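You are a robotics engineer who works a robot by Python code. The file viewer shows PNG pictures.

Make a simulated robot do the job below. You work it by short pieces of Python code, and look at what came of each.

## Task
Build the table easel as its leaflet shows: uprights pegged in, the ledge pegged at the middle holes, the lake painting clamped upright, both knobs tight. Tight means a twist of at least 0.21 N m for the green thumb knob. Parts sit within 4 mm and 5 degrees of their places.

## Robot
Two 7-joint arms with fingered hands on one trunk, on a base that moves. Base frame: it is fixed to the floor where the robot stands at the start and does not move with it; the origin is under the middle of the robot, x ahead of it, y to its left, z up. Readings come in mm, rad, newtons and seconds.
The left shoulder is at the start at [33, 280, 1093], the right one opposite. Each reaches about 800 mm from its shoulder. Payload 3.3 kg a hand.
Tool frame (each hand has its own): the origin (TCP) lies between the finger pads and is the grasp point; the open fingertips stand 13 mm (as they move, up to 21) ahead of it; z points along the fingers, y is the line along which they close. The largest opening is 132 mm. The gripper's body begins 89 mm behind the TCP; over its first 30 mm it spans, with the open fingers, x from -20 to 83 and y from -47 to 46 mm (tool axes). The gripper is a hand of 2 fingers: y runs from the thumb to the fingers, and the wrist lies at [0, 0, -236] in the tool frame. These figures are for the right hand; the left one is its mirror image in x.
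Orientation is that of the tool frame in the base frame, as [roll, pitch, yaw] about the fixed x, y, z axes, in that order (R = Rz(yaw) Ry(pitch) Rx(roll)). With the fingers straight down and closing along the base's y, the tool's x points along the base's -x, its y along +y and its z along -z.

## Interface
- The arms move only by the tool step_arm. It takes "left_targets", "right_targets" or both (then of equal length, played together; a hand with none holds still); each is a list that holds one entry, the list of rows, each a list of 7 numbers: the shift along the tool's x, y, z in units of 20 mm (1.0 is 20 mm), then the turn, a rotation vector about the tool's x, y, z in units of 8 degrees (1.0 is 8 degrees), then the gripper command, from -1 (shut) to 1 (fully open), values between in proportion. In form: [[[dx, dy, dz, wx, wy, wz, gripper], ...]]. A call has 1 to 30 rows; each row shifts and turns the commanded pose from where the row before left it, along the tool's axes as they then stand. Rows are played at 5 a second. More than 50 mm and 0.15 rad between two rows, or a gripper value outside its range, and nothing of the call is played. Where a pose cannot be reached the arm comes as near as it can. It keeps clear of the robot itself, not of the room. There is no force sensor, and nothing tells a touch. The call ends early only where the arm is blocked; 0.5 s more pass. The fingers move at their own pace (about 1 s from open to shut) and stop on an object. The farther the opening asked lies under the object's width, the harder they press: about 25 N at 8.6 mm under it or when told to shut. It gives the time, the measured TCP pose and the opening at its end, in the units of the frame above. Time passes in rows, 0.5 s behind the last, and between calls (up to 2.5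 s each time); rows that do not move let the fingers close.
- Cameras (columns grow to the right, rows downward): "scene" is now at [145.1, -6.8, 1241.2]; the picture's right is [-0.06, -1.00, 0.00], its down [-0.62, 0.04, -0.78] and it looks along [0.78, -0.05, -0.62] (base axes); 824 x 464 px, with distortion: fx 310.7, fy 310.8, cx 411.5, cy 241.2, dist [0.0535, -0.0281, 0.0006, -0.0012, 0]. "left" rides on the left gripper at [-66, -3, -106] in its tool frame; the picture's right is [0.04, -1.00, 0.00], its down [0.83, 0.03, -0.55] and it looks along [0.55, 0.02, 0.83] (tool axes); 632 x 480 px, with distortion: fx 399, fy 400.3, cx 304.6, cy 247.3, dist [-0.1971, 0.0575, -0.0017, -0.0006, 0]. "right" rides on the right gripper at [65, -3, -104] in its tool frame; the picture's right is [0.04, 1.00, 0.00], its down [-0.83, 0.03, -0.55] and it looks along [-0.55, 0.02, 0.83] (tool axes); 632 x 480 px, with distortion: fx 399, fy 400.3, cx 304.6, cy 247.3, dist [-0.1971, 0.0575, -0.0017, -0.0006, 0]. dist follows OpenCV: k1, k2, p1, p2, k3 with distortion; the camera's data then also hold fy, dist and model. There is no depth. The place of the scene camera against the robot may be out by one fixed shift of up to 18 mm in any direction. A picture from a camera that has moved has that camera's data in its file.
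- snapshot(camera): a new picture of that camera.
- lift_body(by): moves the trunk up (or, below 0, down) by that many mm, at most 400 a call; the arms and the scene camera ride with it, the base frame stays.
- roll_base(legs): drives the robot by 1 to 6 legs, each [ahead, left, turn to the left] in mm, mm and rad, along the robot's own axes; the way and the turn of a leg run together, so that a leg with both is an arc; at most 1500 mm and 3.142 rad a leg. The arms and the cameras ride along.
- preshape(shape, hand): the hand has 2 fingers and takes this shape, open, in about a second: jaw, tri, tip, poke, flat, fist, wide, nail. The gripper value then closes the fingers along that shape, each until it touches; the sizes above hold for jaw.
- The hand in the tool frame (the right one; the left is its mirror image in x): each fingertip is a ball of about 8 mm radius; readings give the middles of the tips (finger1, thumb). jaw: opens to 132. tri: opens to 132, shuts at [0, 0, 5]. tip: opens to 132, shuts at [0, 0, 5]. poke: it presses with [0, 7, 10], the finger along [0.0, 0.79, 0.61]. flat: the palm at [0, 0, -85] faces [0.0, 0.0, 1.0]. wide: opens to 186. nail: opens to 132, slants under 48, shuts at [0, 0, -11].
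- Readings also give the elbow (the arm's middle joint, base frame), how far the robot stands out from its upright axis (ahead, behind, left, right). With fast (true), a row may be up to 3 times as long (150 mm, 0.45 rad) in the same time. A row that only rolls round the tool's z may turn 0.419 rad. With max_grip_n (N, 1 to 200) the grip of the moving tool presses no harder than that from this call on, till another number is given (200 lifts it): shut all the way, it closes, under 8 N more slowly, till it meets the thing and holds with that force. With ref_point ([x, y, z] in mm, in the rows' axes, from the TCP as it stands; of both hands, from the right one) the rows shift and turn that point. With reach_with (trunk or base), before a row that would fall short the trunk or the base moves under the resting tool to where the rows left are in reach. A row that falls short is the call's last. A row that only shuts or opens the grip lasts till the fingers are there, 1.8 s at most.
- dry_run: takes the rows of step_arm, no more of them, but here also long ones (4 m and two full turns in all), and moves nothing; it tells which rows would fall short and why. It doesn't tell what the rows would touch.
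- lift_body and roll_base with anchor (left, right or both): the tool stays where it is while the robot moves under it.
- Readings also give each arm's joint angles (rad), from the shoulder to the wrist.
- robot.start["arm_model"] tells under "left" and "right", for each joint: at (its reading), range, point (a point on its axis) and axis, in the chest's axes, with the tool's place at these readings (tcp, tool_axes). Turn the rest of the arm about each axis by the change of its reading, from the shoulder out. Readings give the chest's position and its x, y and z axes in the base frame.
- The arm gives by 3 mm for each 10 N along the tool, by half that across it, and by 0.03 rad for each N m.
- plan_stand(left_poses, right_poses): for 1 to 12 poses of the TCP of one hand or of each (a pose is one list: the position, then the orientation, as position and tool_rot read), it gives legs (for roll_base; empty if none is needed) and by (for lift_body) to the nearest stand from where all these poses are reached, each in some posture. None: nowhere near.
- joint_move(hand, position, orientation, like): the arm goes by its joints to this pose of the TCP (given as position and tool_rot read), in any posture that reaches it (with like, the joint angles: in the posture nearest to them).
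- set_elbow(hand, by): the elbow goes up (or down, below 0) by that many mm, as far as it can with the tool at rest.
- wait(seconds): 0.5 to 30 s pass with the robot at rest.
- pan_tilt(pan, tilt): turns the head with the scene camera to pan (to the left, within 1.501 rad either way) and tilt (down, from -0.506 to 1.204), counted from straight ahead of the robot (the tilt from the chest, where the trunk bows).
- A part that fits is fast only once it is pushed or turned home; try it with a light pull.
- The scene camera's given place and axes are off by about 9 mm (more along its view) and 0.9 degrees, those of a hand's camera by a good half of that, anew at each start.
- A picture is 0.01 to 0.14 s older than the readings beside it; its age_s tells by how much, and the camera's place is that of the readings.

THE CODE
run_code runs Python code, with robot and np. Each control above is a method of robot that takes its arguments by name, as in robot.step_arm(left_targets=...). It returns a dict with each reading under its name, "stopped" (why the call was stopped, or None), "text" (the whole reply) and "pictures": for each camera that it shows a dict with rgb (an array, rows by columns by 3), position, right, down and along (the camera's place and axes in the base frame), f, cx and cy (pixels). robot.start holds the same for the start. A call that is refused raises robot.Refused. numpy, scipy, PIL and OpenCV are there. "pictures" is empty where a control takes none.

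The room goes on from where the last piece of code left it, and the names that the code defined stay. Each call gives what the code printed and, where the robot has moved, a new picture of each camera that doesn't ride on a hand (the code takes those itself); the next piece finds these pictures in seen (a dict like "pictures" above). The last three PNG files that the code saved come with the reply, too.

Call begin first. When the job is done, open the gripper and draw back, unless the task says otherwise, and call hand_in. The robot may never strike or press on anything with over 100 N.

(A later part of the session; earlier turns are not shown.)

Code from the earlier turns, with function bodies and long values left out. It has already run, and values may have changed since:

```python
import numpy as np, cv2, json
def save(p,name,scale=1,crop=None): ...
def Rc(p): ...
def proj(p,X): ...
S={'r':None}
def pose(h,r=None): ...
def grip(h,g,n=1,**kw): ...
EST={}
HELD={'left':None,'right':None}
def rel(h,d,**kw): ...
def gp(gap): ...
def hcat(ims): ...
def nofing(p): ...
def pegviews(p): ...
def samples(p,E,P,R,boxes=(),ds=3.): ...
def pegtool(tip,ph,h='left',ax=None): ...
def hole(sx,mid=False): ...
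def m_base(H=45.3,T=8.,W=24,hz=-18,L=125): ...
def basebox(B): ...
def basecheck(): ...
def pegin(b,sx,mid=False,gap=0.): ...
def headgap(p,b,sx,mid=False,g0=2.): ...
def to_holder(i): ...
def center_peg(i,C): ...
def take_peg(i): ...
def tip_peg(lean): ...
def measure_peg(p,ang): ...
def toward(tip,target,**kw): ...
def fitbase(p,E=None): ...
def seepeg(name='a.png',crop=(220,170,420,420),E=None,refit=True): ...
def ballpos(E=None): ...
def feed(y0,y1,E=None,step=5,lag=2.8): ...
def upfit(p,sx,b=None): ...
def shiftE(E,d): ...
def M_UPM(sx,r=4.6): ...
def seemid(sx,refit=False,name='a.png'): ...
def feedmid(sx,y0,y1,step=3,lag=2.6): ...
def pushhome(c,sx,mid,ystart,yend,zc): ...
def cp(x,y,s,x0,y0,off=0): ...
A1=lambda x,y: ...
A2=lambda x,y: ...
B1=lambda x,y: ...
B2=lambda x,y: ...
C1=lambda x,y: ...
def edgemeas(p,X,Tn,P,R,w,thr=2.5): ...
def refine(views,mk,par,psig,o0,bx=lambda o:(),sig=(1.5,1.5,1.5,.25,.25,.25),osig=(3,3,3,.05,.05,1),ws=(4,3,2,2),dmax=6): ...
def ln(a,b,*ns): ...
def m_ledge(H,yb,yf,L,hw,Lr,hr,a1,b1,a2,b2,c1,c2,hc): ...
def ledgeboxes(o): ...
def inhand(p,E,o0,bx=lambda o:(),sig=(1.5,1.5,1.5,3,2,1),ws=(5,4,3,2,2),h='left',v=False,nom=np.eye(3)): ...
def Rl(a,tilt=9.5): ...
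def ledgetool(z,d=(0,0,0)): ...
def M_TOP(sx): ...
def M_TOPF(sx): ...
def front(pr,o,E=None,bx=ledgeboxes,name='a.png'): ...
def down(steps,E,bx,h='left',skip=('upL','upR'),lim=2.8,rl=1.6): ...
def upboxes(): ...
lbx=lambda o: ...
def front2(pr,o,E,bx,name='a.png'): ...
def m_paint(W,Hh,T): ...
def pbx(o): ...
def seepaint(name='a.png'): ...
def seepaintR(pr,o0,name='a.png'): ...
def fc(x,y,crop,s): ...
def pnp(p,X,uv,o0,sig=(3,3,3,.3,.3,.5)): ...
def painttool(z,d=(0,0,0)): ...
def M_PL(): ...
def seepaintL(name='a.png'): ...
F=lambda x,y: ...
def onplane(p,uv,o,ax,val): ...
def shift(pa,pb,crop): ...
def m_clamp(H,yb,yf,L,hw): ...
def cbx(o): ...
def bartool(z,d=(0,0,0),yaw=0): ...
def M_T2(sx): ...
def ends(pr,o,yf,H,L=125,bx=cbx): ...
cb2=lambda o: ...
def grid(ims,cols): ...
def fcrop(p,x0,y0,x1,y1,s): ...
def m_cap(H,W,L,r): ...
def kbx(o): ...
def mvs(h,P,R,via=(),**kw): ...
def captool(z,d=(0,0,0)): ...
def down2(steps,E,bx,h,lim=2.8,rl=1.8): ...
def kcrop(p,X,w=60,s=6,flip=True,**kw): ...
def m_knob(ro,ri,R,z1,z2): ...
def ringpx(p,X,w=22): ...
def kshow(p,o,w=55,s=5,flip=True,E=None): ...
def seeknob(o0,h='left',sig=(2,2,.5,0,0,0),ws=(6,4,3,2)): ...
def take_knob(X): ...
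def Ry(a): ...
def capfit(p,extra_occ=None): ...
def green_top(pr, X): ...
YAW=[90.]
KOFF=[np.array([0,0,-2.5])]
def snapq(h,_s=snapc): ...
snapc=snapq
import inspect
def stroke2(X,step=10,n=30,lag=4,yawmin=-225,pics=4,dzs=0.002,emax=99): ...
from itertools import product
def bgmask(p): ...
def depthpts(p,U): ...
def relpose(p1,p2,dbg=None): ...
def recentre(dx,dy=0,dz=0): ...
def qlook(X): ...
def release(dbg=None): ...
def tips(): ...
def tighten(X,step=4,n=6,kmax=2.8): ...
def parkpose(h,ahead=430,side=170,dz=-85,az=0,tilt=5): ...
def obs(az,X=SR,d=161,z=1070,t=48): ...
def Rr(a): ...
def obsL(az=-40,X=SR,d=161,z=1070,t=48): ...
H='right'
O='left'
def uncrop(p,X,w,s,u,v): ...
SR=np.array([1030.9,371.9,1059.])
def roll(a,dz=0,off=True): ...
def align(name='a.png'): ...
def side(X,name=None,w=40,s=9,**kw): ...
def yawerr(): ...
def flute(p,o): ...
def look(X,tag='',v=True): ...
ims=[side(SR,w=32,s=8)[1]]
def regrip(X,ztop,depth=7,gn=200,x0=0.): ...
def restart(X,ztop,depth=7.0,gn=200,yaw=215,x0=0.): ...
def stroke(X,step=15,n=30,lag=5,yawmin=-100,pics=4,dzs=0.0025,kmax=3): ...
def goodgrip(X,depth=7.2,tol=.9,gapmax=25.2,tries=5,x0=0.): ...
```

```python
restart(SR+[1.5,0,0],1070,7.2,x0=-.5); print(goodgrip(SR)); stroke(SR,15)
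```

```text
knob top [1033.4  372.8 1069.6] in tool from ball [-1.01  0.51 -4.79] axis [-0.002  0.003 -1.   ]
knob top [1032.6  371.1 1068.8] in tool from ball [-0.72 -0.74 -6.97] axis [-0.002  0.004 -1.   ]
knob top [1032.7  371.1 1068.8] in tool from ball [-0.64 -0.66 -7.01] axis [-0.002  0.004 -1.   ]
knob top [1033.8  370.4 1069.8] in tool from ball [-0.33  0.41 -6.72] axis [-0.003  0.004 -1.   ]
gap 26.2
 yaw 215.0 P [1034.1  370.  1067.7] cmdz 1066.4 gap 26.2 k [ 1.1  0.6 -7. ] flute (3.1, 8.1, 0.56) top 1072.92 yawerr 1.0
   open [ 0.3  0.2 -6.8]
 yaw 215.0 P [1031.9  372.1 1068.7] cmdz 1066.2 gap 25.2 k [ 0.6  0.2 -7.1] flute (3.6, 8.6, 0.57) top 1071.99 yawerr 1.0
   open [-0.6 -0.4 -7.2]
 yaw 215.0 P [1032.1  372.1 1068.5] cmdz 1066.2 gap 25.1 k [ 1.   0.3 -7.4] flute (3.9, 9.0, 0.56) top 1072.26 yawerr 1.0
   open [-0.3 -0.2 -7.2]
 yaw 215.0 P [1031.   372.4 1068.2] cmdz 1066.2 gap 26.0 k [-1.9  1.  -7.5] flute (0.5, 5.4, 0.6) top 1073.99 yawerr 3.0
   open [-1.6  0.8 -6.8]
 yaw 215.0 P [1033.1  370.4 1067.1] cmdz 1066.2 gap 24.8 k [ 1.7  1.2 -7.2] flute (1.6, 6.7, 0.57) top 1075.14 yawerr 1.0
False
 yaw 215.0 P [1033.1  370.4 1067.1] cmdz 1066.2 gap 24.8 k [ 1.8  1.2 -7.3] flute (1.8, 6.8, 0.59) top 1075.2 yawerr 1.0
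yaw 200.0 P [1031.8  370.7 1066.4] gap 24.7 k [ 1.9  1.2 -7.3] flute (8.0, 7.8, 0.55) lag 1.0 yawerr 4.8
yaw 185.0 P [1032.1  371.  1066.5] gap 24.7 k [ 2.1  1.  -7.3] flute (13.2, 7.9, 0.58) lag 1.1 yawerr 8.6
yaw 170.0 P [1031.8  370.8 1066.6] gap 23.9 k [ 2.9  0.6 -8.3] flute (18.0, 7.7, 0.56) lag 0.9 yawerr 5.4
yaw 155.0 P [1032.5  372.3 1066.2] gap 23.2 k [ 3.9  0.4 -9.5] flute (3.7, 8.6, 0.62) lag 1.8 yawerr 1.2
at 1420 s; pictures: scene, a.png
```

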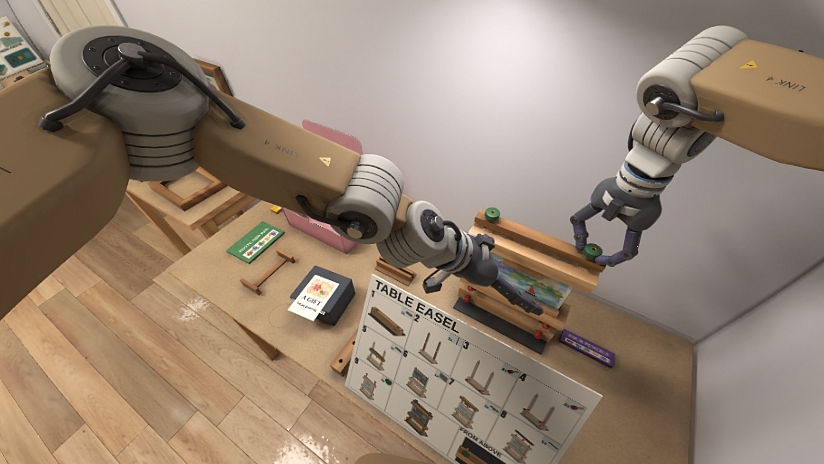

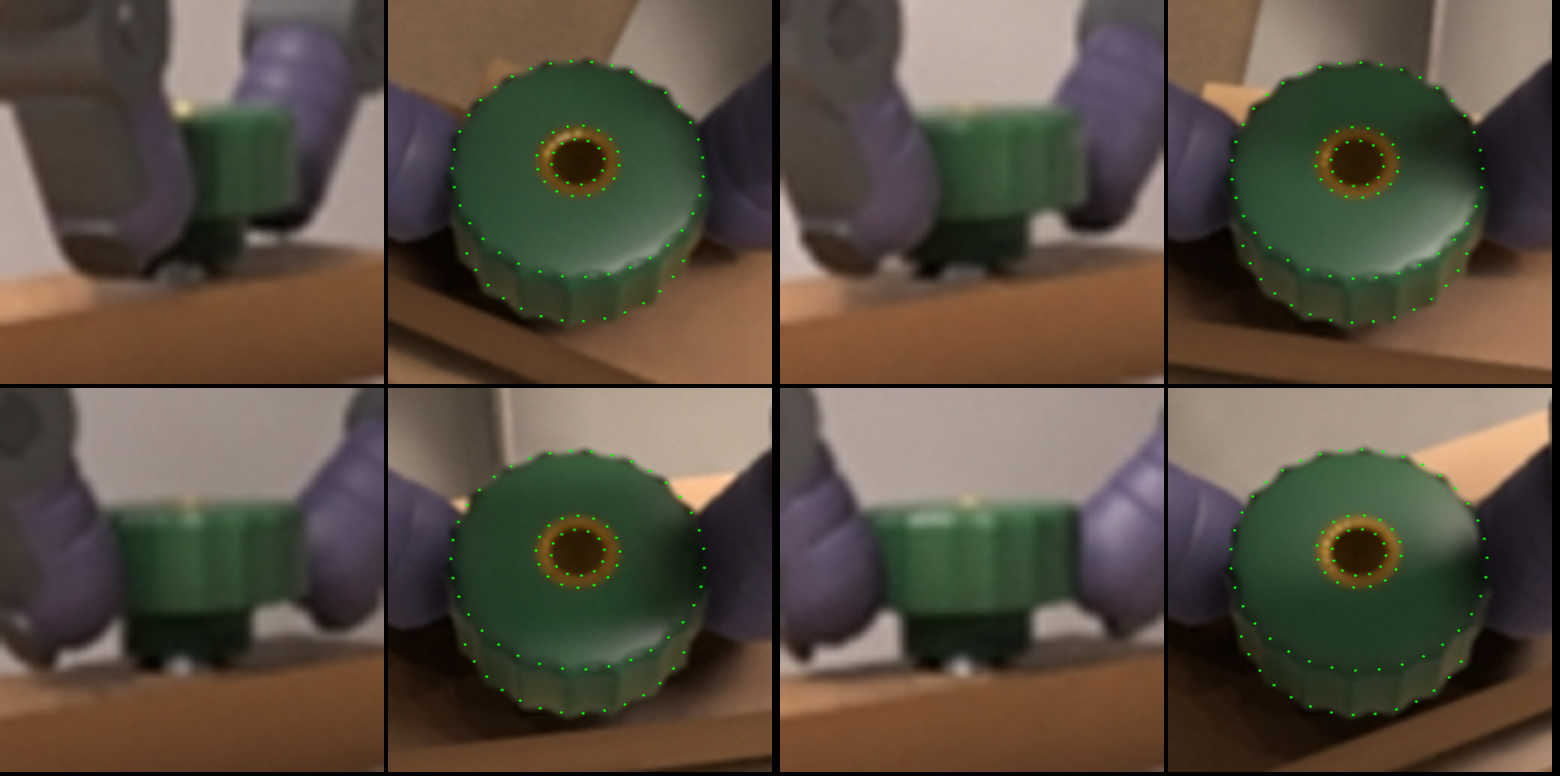

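```python
print(goodgrip(SR,depth=7.0,tol=1.1,x0=-.3)); stroke(SR,15)
```

```text
yaw 155.0 P [1032.5  372.3 1066.2] cmdz 1066.1 gap 23.2 k [  4.2   0.5 -10. ] flute (3.8, 8.7, 0.63) top 1069.38 yawerr 1.2
   open [  3.2  -0.3 -10.6]
 yaw 155.0 P [1034.9  375.8 1070.1] cmdz 1068.4 gap 23.6 k [ 1.9  0.8 -8.7] flute (19.3, 4.1, 0.29) top 1069.1 yawerr 5.2
   open [-2.4 -0.9 -7.5]
 yaw 155.0 P [1034.8  376.1 1070.8] cmdz 1069.1 gap 23.7 k [-5.5  0.1 -6.1] flute (3.8, 8.7, 0.58) top 1069.04 yawerr 5.2
   open [-3.8  0.1 -5. ]
 yaw 155.0 P [1032.6  371.8 1070.6] cmdz 1068.1 gap 26.9 k [-0.3 -0.1 -6.9] flute (0.4, 5.1, 0.59) top 1069.11 yawerr 6.2
   open [ 0.3 -0.5 -7. ]
 yaw 155.0 P [1032.4  371.9 1070.7] cmdz 1068.1 gap 22.5 k [ 0.   0.2 -7.1] flute (18.1, 2.9, 0.65) top 1069.12 yawerr 6.2
True
 yaw 155.0 P [1032.4  371.9 1070.7] cmdz 1068.1 gap 22.5 k [-0.2  0.3 -6.8] flute (18.2, 3.0, 0.63) top 1069.11 yawerr 6.2
yaw 140.0 P [1032.4  371.7 1070.4] gap 22.5 k [-0.3  0.4 -6.9] flute (3.3, 3.1, 0.61) lag 0.1 yawerr 4.0
yaw 125.0 P [1033.2  372.3 1069.5] gap 22.8 k [-0.2  0.6 -6.9] flute (8.3, 3.0, 0.59) lag -0.0 yawerr 6.8
yaw 110.0 P [1033.   372.  1069.5] gap 22.8 k [-0.3  0.6 -6.7] flute (13.0, 3.1, 0.56) lag 0.1 yawerr 1.6
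yaw 95.0 P [1033.2  371.7 1069.3] gap 22.9 k [ 0.1  0.6 -7.5] flute (17.9, 2.6, 0.56) lag -0.4 yawerr 6.4
yaw 80.0 P [1033.3  371.9 1069.4] gap 22.8 k [-0.2  0.5 -6.9] flute (1.8, 1.7, 0.6) lag -1.3 yawerr 1.2
yaw 65.0 P [1033.1  372.1 1069. ] gap 22.8 k [-0.5  0.6 -6.4] flute (6.4, 1.3, 0.62) lag -1.7 yawerr 3.0
yaw 50.0 P [1032.2  372.2 1069.2] gap 22.8 k [-0.5  0.6 -6.3] flute (11.3, 1.1, 0.61) lag -1.9 yawerr 3.8
yaw 35.0 P [1032.4  371.9 1068.9] gap 22.8 k [-0.7  0.7 -6.3] flute (16.5, 1.1, 0.63) lag -1.9 yawerr 6.6
yaw 20.0 P [1033.8  370.9 1068.9] gap 22.8 k [-0.3  0.7 -6.8] flute (0.9, 0.9, 0.63) lag -2.1 yawerr -0.6
yaw 5.0 P [1033.8  370.6 1069.1] gap 22.2 k [-0.4  0.6 -6.6] flute (5.5, 0.4, 0.64) lag -2.6 yawerr 5.2
yaw -10.0 P [1033.3  370.6 1069.1] gap 22.1 k [-0.8  0.5 -5.8] flute (11.1, 0.7, 0.62) lag -2.3 yawerr 7.0
yaw -25.0 P [1033.2  370.9 1069.2] gap 22.1 k [-0.9  0.5 -5.4] flute (16.1, 0.8, 0.59) lag -2.2 yawerr 7.8
yaw -40.0 P [1033.3  370.8 1069.4] gap 21.8 k [-0.7  0.4 -5.5] flute (1.3, 1.1, 0.57) lag -1.9 yawerr 4.6
yaw -55.0 P [1032.5  372.4 1071.2] gap 21.8 k [-0.8  0.3 -5.2] flute (6.4, 1.2, 0.55) lag -1.8 yawerr 2.4
yaw -70.0 P [1032.5  372.  1071. ] gap 21.8 k [-0.9  0.3 -5.3] flute (11.6, 1.2, 0.53) lag -1.8 yawerr 8.0
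yaw -85.0 P [1032.6  370.1 1068.8] gap 21.8 k [-1.1  0.3 -5.2] flute (16.0, 1.0, 0.57) lag -2.0 yawerr 0.8
yaw -100.0 P [1032.8  370.6 1068.9] gap 21.8 k [-0.8  0.3 -5.6] flute (1.9, 1.9, 0.57) lag -1.1 yawerr 1.6
at 1451 s; pictures: scene, a.png
```

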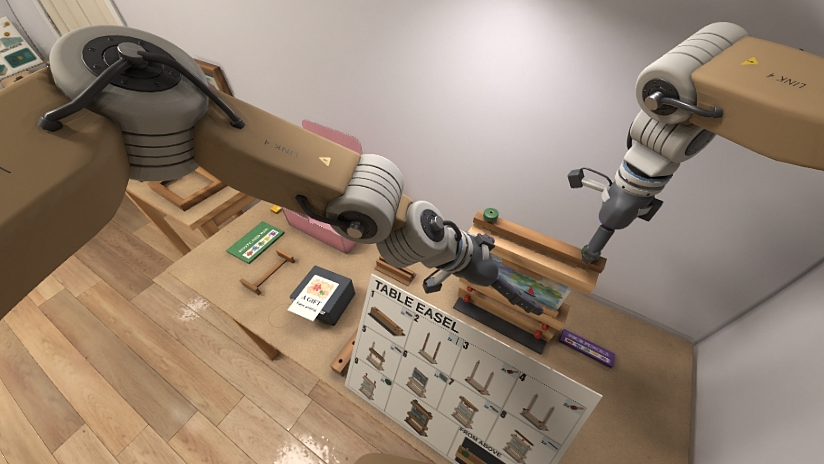

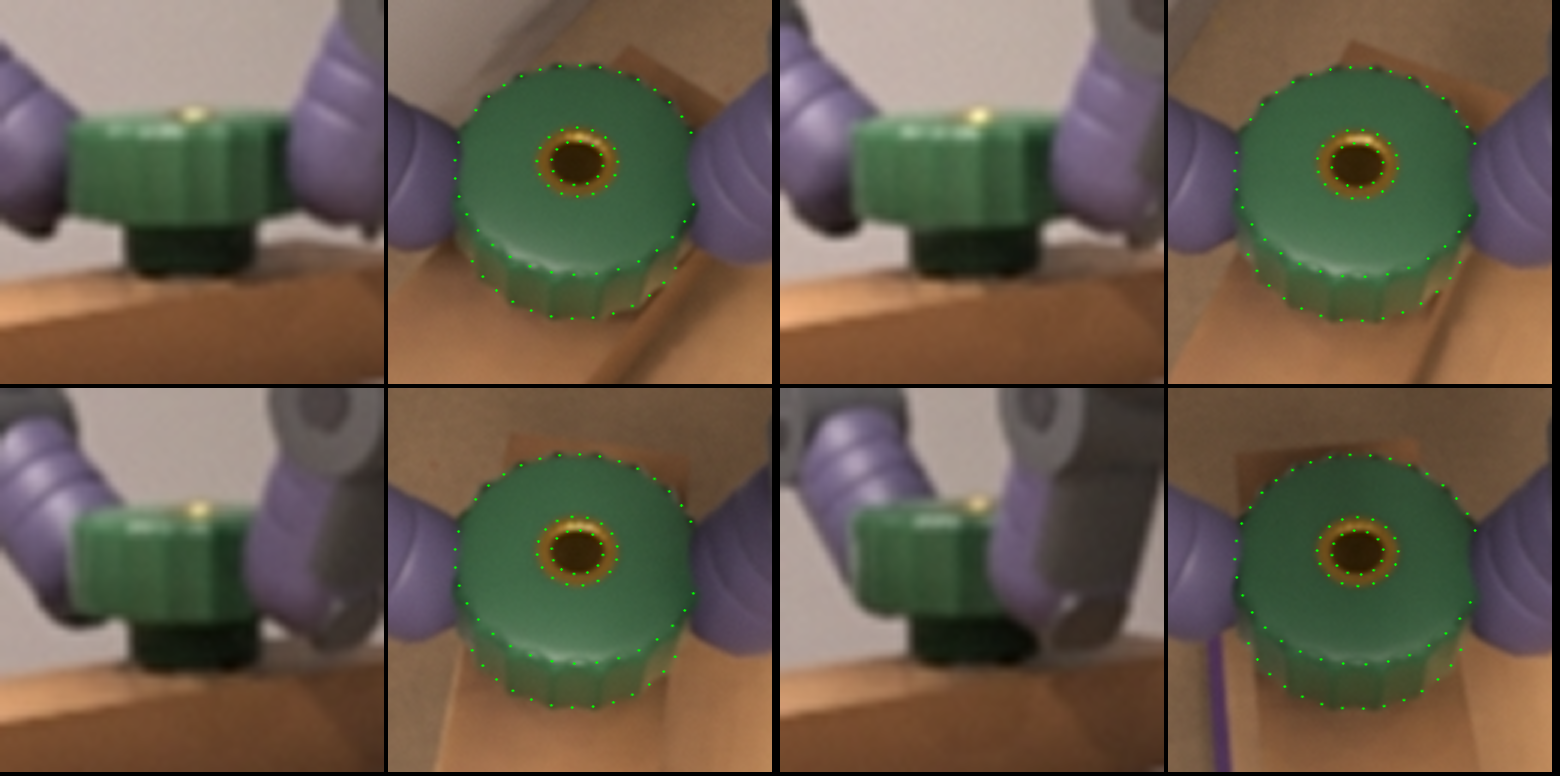

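```python
def goodgrip(X,depth=7.0,tol=1.0,gapmax=24.8,tries=5,x0=0.):
    for i in range(tries):
        for j in range(3):
            KOFF[0]=np.array([0,0,5.-depth]); look(X,v=False); look(X,v=False); k2=KOFF[0]-[0,0,5]; print('   open',k2.round(1))
            if abs(k2[0]-x0)<.6 and abs(k2[1])<.8 and abs(k2[2]+depth)<.9: break
            rel(H,EST[H][1]@(.7*np.array([k2[0]-x0,k2[1],k2[2]+depth])),filt=False,chk=False,v=False,step=4)
        grip(H,-1,n=2,max_grip_n=200)
        look(X,v=False); look(X); k=KOFF[0]-[0,0,5]; g=S['r'][H+'_finger_gap']
        if abs(k[0]-x0)<tol and g<gapmax: return True
        if i<tries-1: grip(H,gp(38),n=2)
    return False
grip(H,gp(40)); roll(125-YAW[0],off=False)
if goodgrip(SR,x0=-.2): stroke(SR,12,lag=4)
```

```text
open [ 0.7  0.3 -6.8]
   open [-0.5  0.1 -6.9]
 yaw 125.0 P [1033.5  371.4 1068.9] cmdz 1067.3 gap 23.6 k [-1.4  1.2 -6.4] flute (4.5, -0.7, 0.57) top 1068.35 yawerr 3.8
   open [-0.2  0.6 -6.3]
 yaw 125.0 P [1032.2  372.5 1068.8] cmdz 1067.3 gap 24.5 k [-0.9  0.9 -6. ] flute (5.4, 0.2, 0.59) top 1068.4 yawerr 5.8
 yaw 125.0 P [1032.2  372.5 1068.8] cmdz 1067.3 gap 24.5 k [-0.8  0.9 -6.1] flute (5.5, 0.3, 0.6) top 1068.39 yawerr 5.8
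yaw 113.0 P [1032.9  372.4 1068.7] gap 24.5 k [-1.   1.1 -6.1] flute (15.1, 1.7, 0.6) lag 1.4 yawerr 7.2
yaw 101.0 P [1033.8  372.3 1069.8] gap 24.5 k [-0.7  1.1 -6.3] flute (2.1, 1.1, 0.5) lag 0.8 yawerr 0.7
yaw 89.0 P [1034.   372.3 1070. ] gap 24.5 k [-0.8  1.  -6.1] flute (9.5, 0.2, 0.56) lag -0.1 yawerr 6.1
yaw 77.0 P [1033.6  372.3 1070.4] gap 24.5 k [-0.7  1.  -5.8] flute (16.9, -0.2, 0.59) lag -0.5 yawerr 2.6
yaw 65.0 P [1034.   372.3 1070.3] gap 24.5 k [-0.9  1.1 -5.6] flute (5.1, -0.2, 0.6) lag -0.5 yawerr 7.0
yaw 53.0 P [1034.2  372.2 1070.1] gap 24.5 k [-1.1  1.2 -5.2] flute (12.9, 0.0, 0.6) lag -0.3 yawerr 1.4
yaw 41.0 P [1034.   372.  1070.1] gap 24.5 k [-1.   1.2 -5.3] flute (1.2, -0.2, 0.6) lag -0.5 yawerr 6.9
yaw 29.0 P [1033.9  371.5 1070. ] gap 24.5 k [-0.8  1.1 -5.6] flute (9.1, 0.1, 0.61) lag -0.2 yawerr 0.3
yaw 17.0 P [1034.9  372.9 1069.3] gap 24.5 k [-0.9  1.2 -5.4] flute (17.3, 0.1, 0.62) lag -0.2 yawerr 3.8
yaw 5.0 P [1032.7  371.8 1069.4] gap 24.5 k [-0.8  1.1 -5.7] flute (5.3, -0.0, 0.64) lag -0.3 yawerr 7.2
yaw -7.0 P [1033.1  371.5 1069.3] gap 24.5 k [-0.9  1.1 -5.4] flute (13.4, 0.3, 0.63) lag 0.0 yawerr 1.6
yaw -19.0 P [1032.8  371.7 1069.7] gap 24.5 k [-1.1  1.1 -4.7] flute (1.7, 0.4, 0.6) lag 0.1 yawerr 6.1
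yaw -31.0 P [1032.7  372.  1069.4] gap 24.5 k [-1.  1. -5.] flute (9.7, 0.7, 0.59) lag 0.4 yawerr 0.5
yaw -43.0 P [1032.7  371.8 1069.3] gap 24.5 k [-1.  1. -5.] flute (17.7, 0.8, 0.58) lag 0.5 yawerr -0.0
yaw -55.0 P [1032.3  372.1 1069.3] gap 24.5 k [-1.1  1.  -4.9] flute (6.4, 1.2, 0.53) lag 0.9 yawerr 5.4
yaw -67.0 P [1031.8  372.2 1070.7] gap 24.5 k [-1.6  1.  -4. ] flute (14.7, 1.8, 0.54) lag 1.5 yawerr 1.6
yaw -79.0 P [1031.6  372.6 1070.7] gap 24.5 k [-1.4  0.9 -4.4] flute (2.9, 1.7, 0.57) lag 1.4 yawerr 5.1
yaw -91.0 P [1031.9  372.  1070.7] gap 24.5 k [-1.2  1.  -4.5] flute (11.1, 1.9, 0.57) lag 1.6 yawerr 7.5
at 1479 s; pictures: scene, a.png
```

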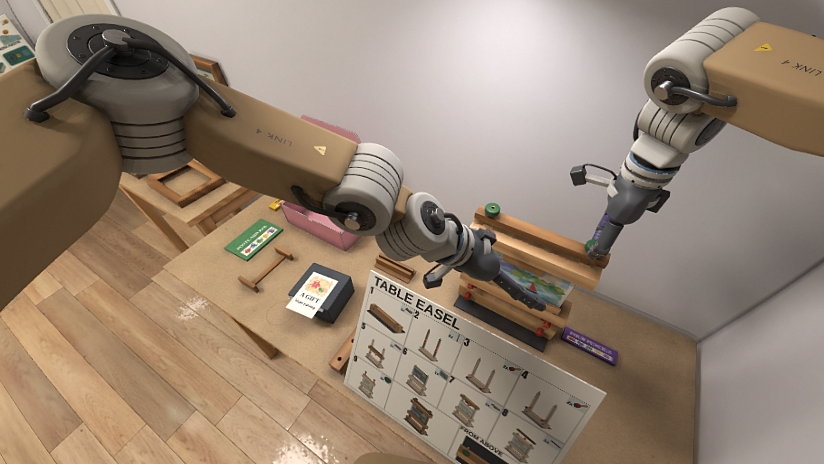

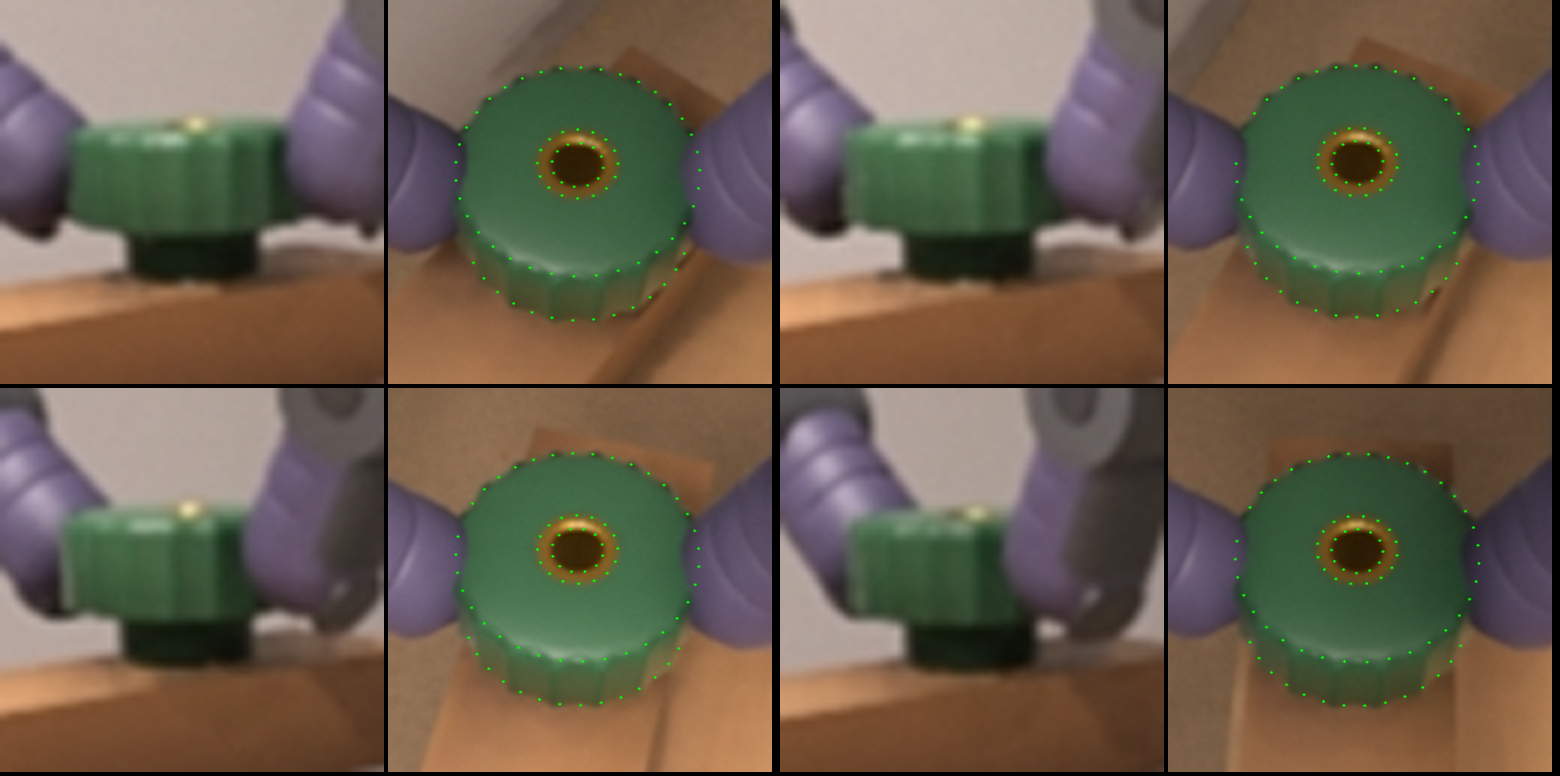

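```python
grip(H,gp(40)); roll(125-YAW[0],off=False)
if goodgrip(SR,x0=-.1): stroke(SR,12,lag=4)
```

```text
open [-0.1 -0.1 -5.6]
   open [-0.1 -0.3 -6.8]
 yaw 125.0 P [1033.3  372.3 1068.3] cmdz 1065.7 gap 25.5 k [-0.9  0.4 -6.8] flute (13.9, 8.7, 0.59) top 1067.9 yawerr 3.8
   open [-0.4  0.  -6.8]
 yaw 125.0 P [1033.2  373.  1068.2] cmdz 1065.7 gap 24.2 k [-1.1 -0.  -6.7] flute (15.2, 10.0, 0.57) top 1067.88 yawerr 3.8
 yaw 125.0 P [1033.2  373.  1068.2] cmdz 1065.7 gap 24.2 k [-1.1 -0.  -6.6] flute (15.2, 10.0, 0.59) top 1067.88 yawerr 3.8
yaw 113.0 P [1033.9  373.1 1068. ] gap 24.2 k [-1.1  0.  -6.6] flute (4.1, -9.0, 0.6) lag 1.0 yawerr 3.2
yaw 101.0 P [1034.1  373.  1068. ] gap 24.2 k [-0.7  0.  -7.1] flute (12.0, -9.0, 0.57) lag 1.0 yawerr 1.6
yaw 89.0 P [1033.6  373.2 1068.2] gap 24.3 k [-0.7  0.1 -6.9] flute (0.3, -9.1, 0.54) lag 0.9 yawerr 9.1
yaw 77.0 P [1033.9  372.8 1068.2] gap 24.3 k [-0.8  0.  -6.6] flute (6.5, 9.4, 0.61) lag -0.6 yawerr 2.6
yaw 65.0 P [1032.5  371.1 1067.9] gap 24.3 k [-1.1 -0.  -6.6] flute (14.7, 9.8, 0.61) lag -0.2 yawerr 1.0
yaw 53.0 P [1033.9  372.5 1068.9] gap 24.3 k [-1.3  0.1 -6. ] flute (3.0, 10.0, 0.6) lag 0.0 yawerr 1.4
yaw 41.0 P [1033.8  373.  1068.9] gap 24.3 k [-1.2  0.1 -5.9] flute (11.5, -9.7, 0.62) lag 0.3 yawerr 7.9
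yaw 29.0 P [1033.7  372.8 1069.4] gap 24.2 k [-1.1  0.3 -5.9] flute (19.3, -9.7, 0.64) lag 0.3 yawerr 1.3
yaw 17.0 P [1034.   372.6 1069. ] gap 24.2 k [-0.8  0.3 -6.4] flute (7.5, -9.6, 0.63) lag 0.4 yawerr 3.8
yaw 5.0 P [1034.3  372.6 1069. ] gap 24.2 k [-0.9  0.3 -6.2] flute (15.8, -9.5, 0.63) lag 0.5 yawerr 4.2
yaw -7.0 P [1034.   372.6 1069. ] gap 24.2 k [-1.1  0.2 -5.9] flute (3.9, -9.4, 0.62) lag 0.6 yawerr 5.6
yaw -19.0 P [1033.7  372.4 1069. ] gap 24.2 k [-1.4  0.2 -5.4] flute (11.8, -9.2, 0.57) lag 0.8 yawerr 0.1
yaw -31.0 P [1032.   372.4 1068.6] gap 24.0 k [-1.1  0.2 -5.5] flute (0.2, -8.9, 0.56) lag 1.1 yawerr 4.5
yaw -43.0 P [1033.5  371.8 1069.4] gap 24.1 k [-1.2  0.2 -5.3] flute (8.5, -8.4, 0.53) lag 1.6 yawerr -0.0
yaw -55.0 P [1033.5  371.5 1069.2] gap 24.1 k [-1.2  0.2 -5.3] flute (17.1, -8.3, 0.51) lag 1.7 yawerr 6.4
yaw -67.0 P [1033.2  371.8 1069.3] gap 24.1 k [-1.3  0.2 -4.8] flute (5.2, -8.1, 0.5) lag 1.9 yawerr 6.6
yaw -79.0 P [1033.5  371.8 1069.4] gap 24.1 k [-1.2  0.1 -5. ] flute (13.3, -7.8, 0.54) lag 2.2 yawerr 3.1
yaw -91.0 P [1033.4  371.5 1069.1] gap 24.1 k [-1.1  0.1 -5.3] flute (1.4, -7.5, 0.5) lag 2.5 yawerr 0.5
at 1510 s; pictures: scene, a.png
```

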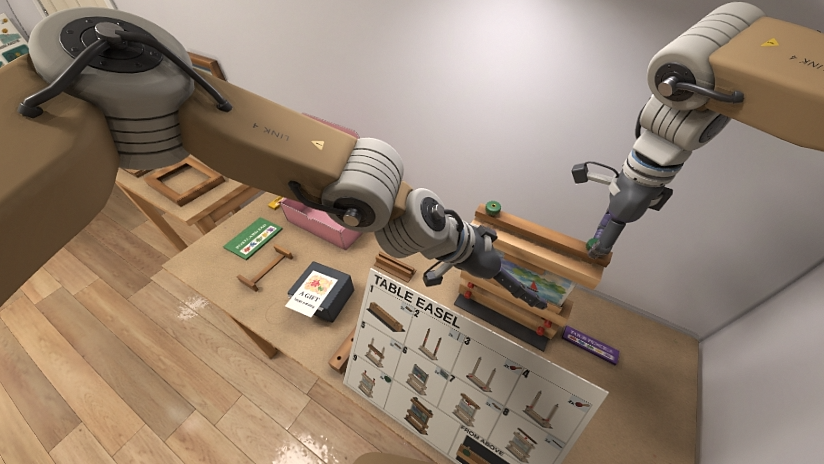

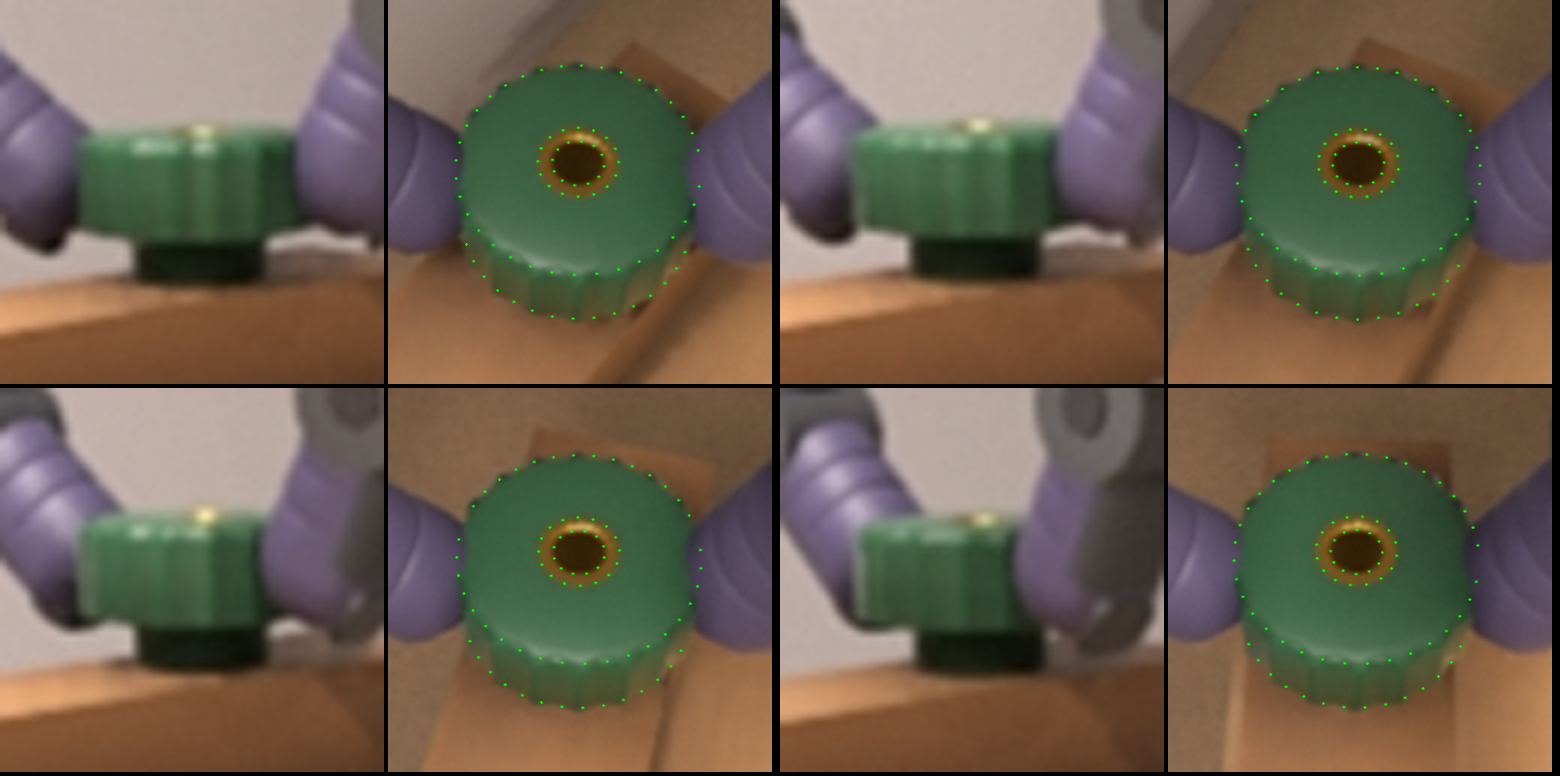

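```python
grip(H,gp(40)); roll(125-YAW[0],off=False)
if goodgrip(SR,x0=.1,tol=1.1): stroke(SR,10,lag=4.5)
```

```text
open [ 0.1 -0.7 -5.7]
   open [ 0.  -0.  -7.2]
 yaw 125.0 P [1033.   372.2 1067.1] cmdz 1064.2 gap 26.2 k [-0.6  0.  -6.9] flute (3.4, -1.5, 0.61) top 1067.23 yawerr -2.2
   open [-0.  -0.1 -7.2]
 yaw 125.0 P [1032.8  372.6 1067.1] cmdz 1064.2 gap 23.7 k [-1.1  1.1 -6.6] flute (4.7, -0.2, 0.59) top 1067.19 yawerr -2.2
   open [-0.9 -0.4 -6.8]
   open [ 0.1  0.3 -7.1]
 yaw 125.0 P [1032.3  372.1 1068.6] cmdz 1064.1 gap 24.6 k [-0.7  0.9 -6.5] flute (5.2, 0.3, 0.58) top 1067.27 yawerr -0.2
 yaw 125.0 P [1032.3  372.1 1068.6] cmdz 1064.1 gap 24.6 k [-0.6  0.9 -6.5] flute (5.1, 0.2, 0.58) top 1067.26 yawerr -0.2
yaw 115.0 P [1032.3  372.2 1068.7] gap 24.1 k [-0.6  1.1 -6.4] flute (17.5, 2.3, 0.56) lag 2.1 yawerr 6.3
yaw 105.0 P [1032.4  372.6 1068.6] gap 24.1 k [-0.5  1.1 -6.8] flute (7.5, 2.1, 0.57) lag 1.9 yawerr 7.9
yaw 95.0 P [1031.1  373.1 1066.7] gap 24.1 k [ 0.1  1.1 -7.5] flute (17.1, 1.7, 0.53) lag 1.5 yawerr 9.4
yaw 85.0 P [1031.1  373.5 1066.8] gap 24.1 k [ 0.1  1.2 -7.3] flute (7.6, 2.2, 0.57) lag 2.0 yawerr 8.9
yaw 75.0 P [1031.3  373.1 1066.7] gap 24.1 k [-0.   1.1 -7.3] flute (17.7, 2.5, 0.63) lag 2.3 yawerr 4.5
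yaw 65.0 P [1031.3  373.6 1067.1] gap 24.0 k [-0.1  1.1 -6.8] flute (7.6, 2.0, 0.6) lag 1.8 yawerr 10.0
yaw 55.0 P [1032.8  373.  1067.8] gap 24.0 k [-0.3  1.1 -6.8] flute (18.1, 2.8, 0.61) lag 2.6 yawerr 6.5
yaw 45.0 P [1032.8  372.6 1066.8] gap 24.0 k [-0.3  1.1 -6.6] flute (8.6, 3.4, 0.61) lag 3.2 yawerr 4.1
yaw 35.0 P [1032.6  372.3 1067.2] gap 24.0 k [-0.4  1.1 -6.3] flute (19.6, 4.1, 0.6) lag 3.9 yawerr 9.6
yaw 25.0 P [1032.3  371.5 1067.1] gap 24.0 k [-0.3  1.1 -6.4] flute (11.2, 5.6, 0.63) lag 5.4 yawerr 11.1
at 1537 s; pictures: scene, a.png
```

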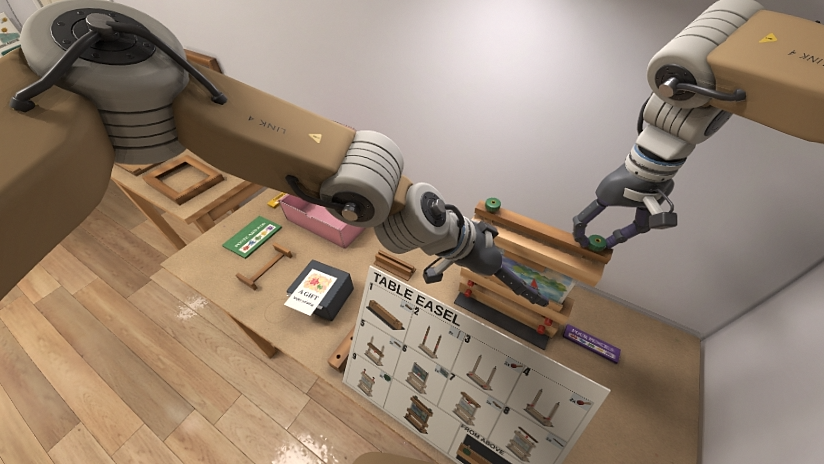

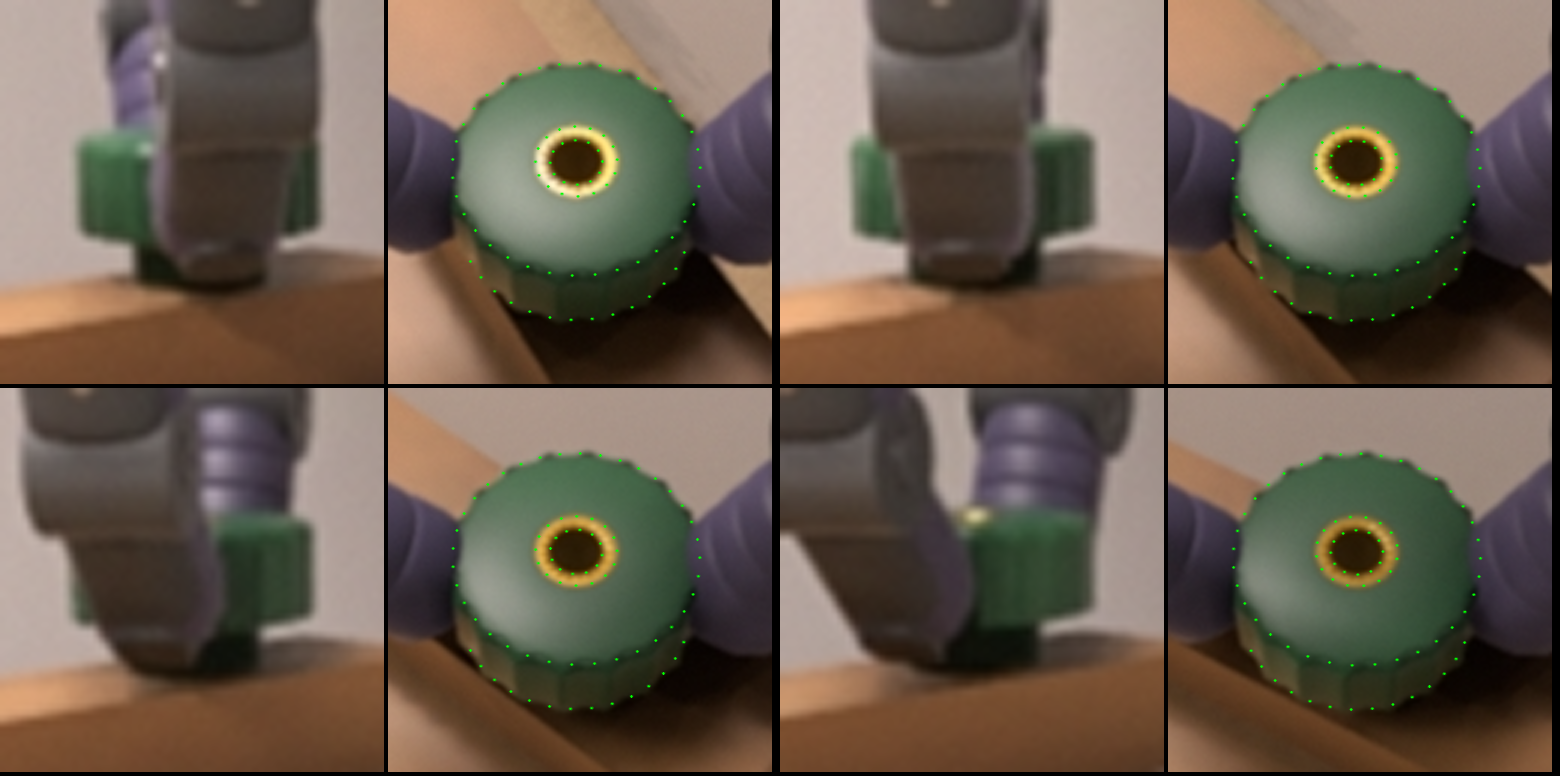

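```python
def bgmask(p):
    Hh,W=p['rgb'].shape[:2]; m=np.full((Hh,W),255,np.uint8)
    for box in (((812,335,1005),(1062,392,1052)),((830,335,738),(1045,392,1005)),((810,320,738),(1065,430,800))):
        C=np.array(list(product(*[np.linspace(a,b,14) for a,b in zip(*box)]))); Xc=(C-p['position'])@Rc(p); k=(Xc[:,2]>20)&(np.abs(Xc[:,0]/Xc[:,2])<1.2)&(np.abs(Xc[:,1]/Xc[:,2])<1.2)
        if k.sum()>3: cv2.fillConvexPoly(m,cv2.convexHull(proj(p,C[k]).astype(np.int32)),0)
    d=np.array([0,0]) if H=='left' else np.array([-22,-16])
    for poly in ([(60,500),(62,300),(170,215),(290,190),(330,190),(330,295),(290,295),(190,350),(200,500)],[(580,500),(580,290),(450,215),(330,195),(330,290),(435,360),(435,500)]):
        cv2.fillPoly(m,[np.array(poly,np.int32)+d],0)
    return cv2.erode(m,np.ones((13,13),np.uint8))
src=inspect.getsource(relpose).replace("p1['poses']['left']","p1['poses'][H]"); exec(src)
def release(dbg=None):
    pa=snapc(H); grip(H,gp(40),n=2); pb=snapc(H); x,s,n,sg=relpose(pa,pb,dbg)
    print('spring-back',x,'+-',s,n,'=> torque %.2f Nm'%(-x[5]/30)); return pb
release('b.png'); print(yawerr())
roll(115-YAW[0],off=False); print(goodgrip(SR,x0=.1,tol=1.0,gapmax=24.3,tries=6))
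```

```text
spring-back [-0.58 -1.01  0.5   2.17  0.87 -4.58] +- 0.08 30 => torque 0.15 Nm
8.1
   open [-0.1  0.4 -6.6]
 yaw 115.0 P [1032.   373.7 1068.6] cmdz 1063.9 gap 25.3 k [-0.8  1.  -6.6] flute (13.6, -1.6, 0.54) top 1067.09 yawerr 6.3
   open [ 0.3  0.  -6.9]
 yaw 115.0 P [1032.7  370.9 1067.7] cmdz 1063.9 gap 24.9 k [-0.4  0.  -6.4] flute (13.5, -1.8, 0.58) top 1067.17 yawerr 6.3
   open [ 0.3  0.  -6.7]
 yaw 115.0 P [1032.3  370.5 1068.1] cmdz 1063.9 gap 25.2 k [-0.5  0.1 -6.3] flute (13.8, -1.4, 0.58) top 1067.18 yawerr 6.3
   open [ 0.2  0.  -6.8]
 yaw 115.0 P [1032.2  373.4 1069. ] cmdz 1063.9 gap 23.4 k [-0.7  1.1 -6.2] flute (13.6, -1.7, 0.56) top 1067.05 yawerr 6.3
True
at 1551 s; pictures: scene, b.png
```

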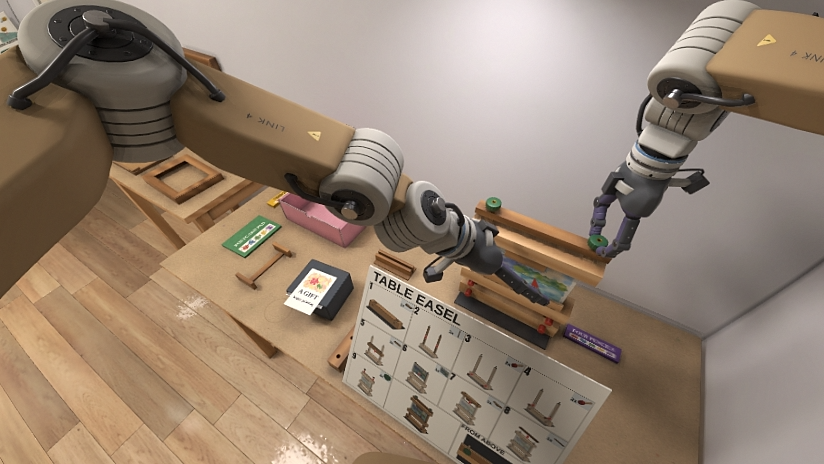

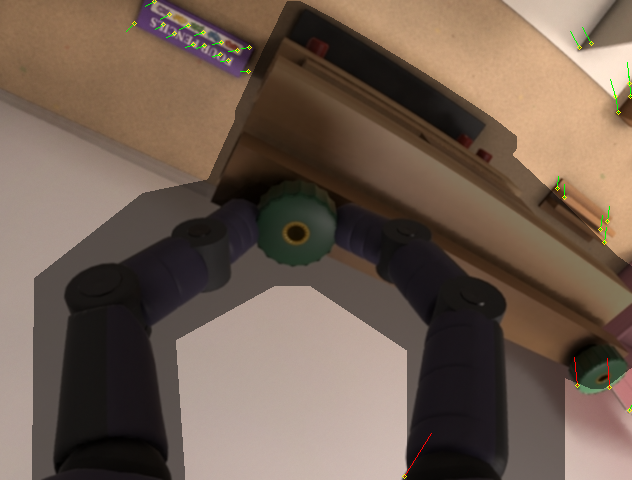

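```python
pl0=snapc(O)
stroke(SR,5,n=7,lag=11,dzs=0,kmax=2.2)
release('b.png'); print(yawerr()); look(SR)
pl1=snapc(O); save(hcat([pl0['rgb'],pl1['rgb']]),'c.png')
```

```text
yaw 115.0 P [1032.2  373.4 1069. ] cmdz 1063.9 gap 23.4 k [-0.7  1.1 -6.1] flute (13.6, -1.6, 0.54) top 1067.08 yawerr 6.3
yaw 110.0 P [1032.2  373.4 1069.2] gap 23.3 k [-0.4  1.2 -6.4] flute (12.9, 2.3, 0.56) lag 3.9 yawerr 13.6
yaw 105.0 P [1032.2  373.4 1069.1] gap 23.3 k [-0.3  1.2 -6.5] flute (7.9, 2.1, 0.57) lag 3.7 yawerr 14.9
yaw 100.0 P [1032.4  373.7 1069.2] gap 23.3 k [-0.5  1.2 -6.3] flute (2.6, 2.0, 0.47) lag 3.6 yawerr 10.1
yaw 95.0 P [1032.2  373.7 1069.2] gap 23.3 k [-0.1  1.2 -6.6] flute (17.2, 1.5, 0.5) lag 3.1 yawerr 12.4
yaw 90.0 P [1032.1  373.7 1069.2] gap 23.3 k [-0.3  1.2 -6.5] flute (12.5, 2.0, 0.55) lag 3.6 yawerr 10.7
yaw 85.0 P [1032.1  373.7 1069.2] gap 23.3 k [-0.4  1.1 -6.2] flute (7.9, 2.1, 0.54) lag 3.7 yawerr 14.9
yaw 80.0 P [1032.   372.5 1067.9] gap 23.3 k [-0.5  1.2 -6.2] flute (4.0, 3.1, 0.56) lag 4.7 yawerr 16.2
spring-back [ -0.21  -0.27   0.03   0.17  -0.59 -13.45] +- 0.1 22 => torque 0.45 Nm
5.2
 yaw 80.0 P [1031.7  372.4 1067.7] cmdz 1063.9 gap 41.6 k [ 0.1  1.  -6.9] flute (4.7, 4.5, 0.59) top 1067.33 yawerr 5.2
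at 1557 s; pictures: scene, a.png, b.png, c.png
```

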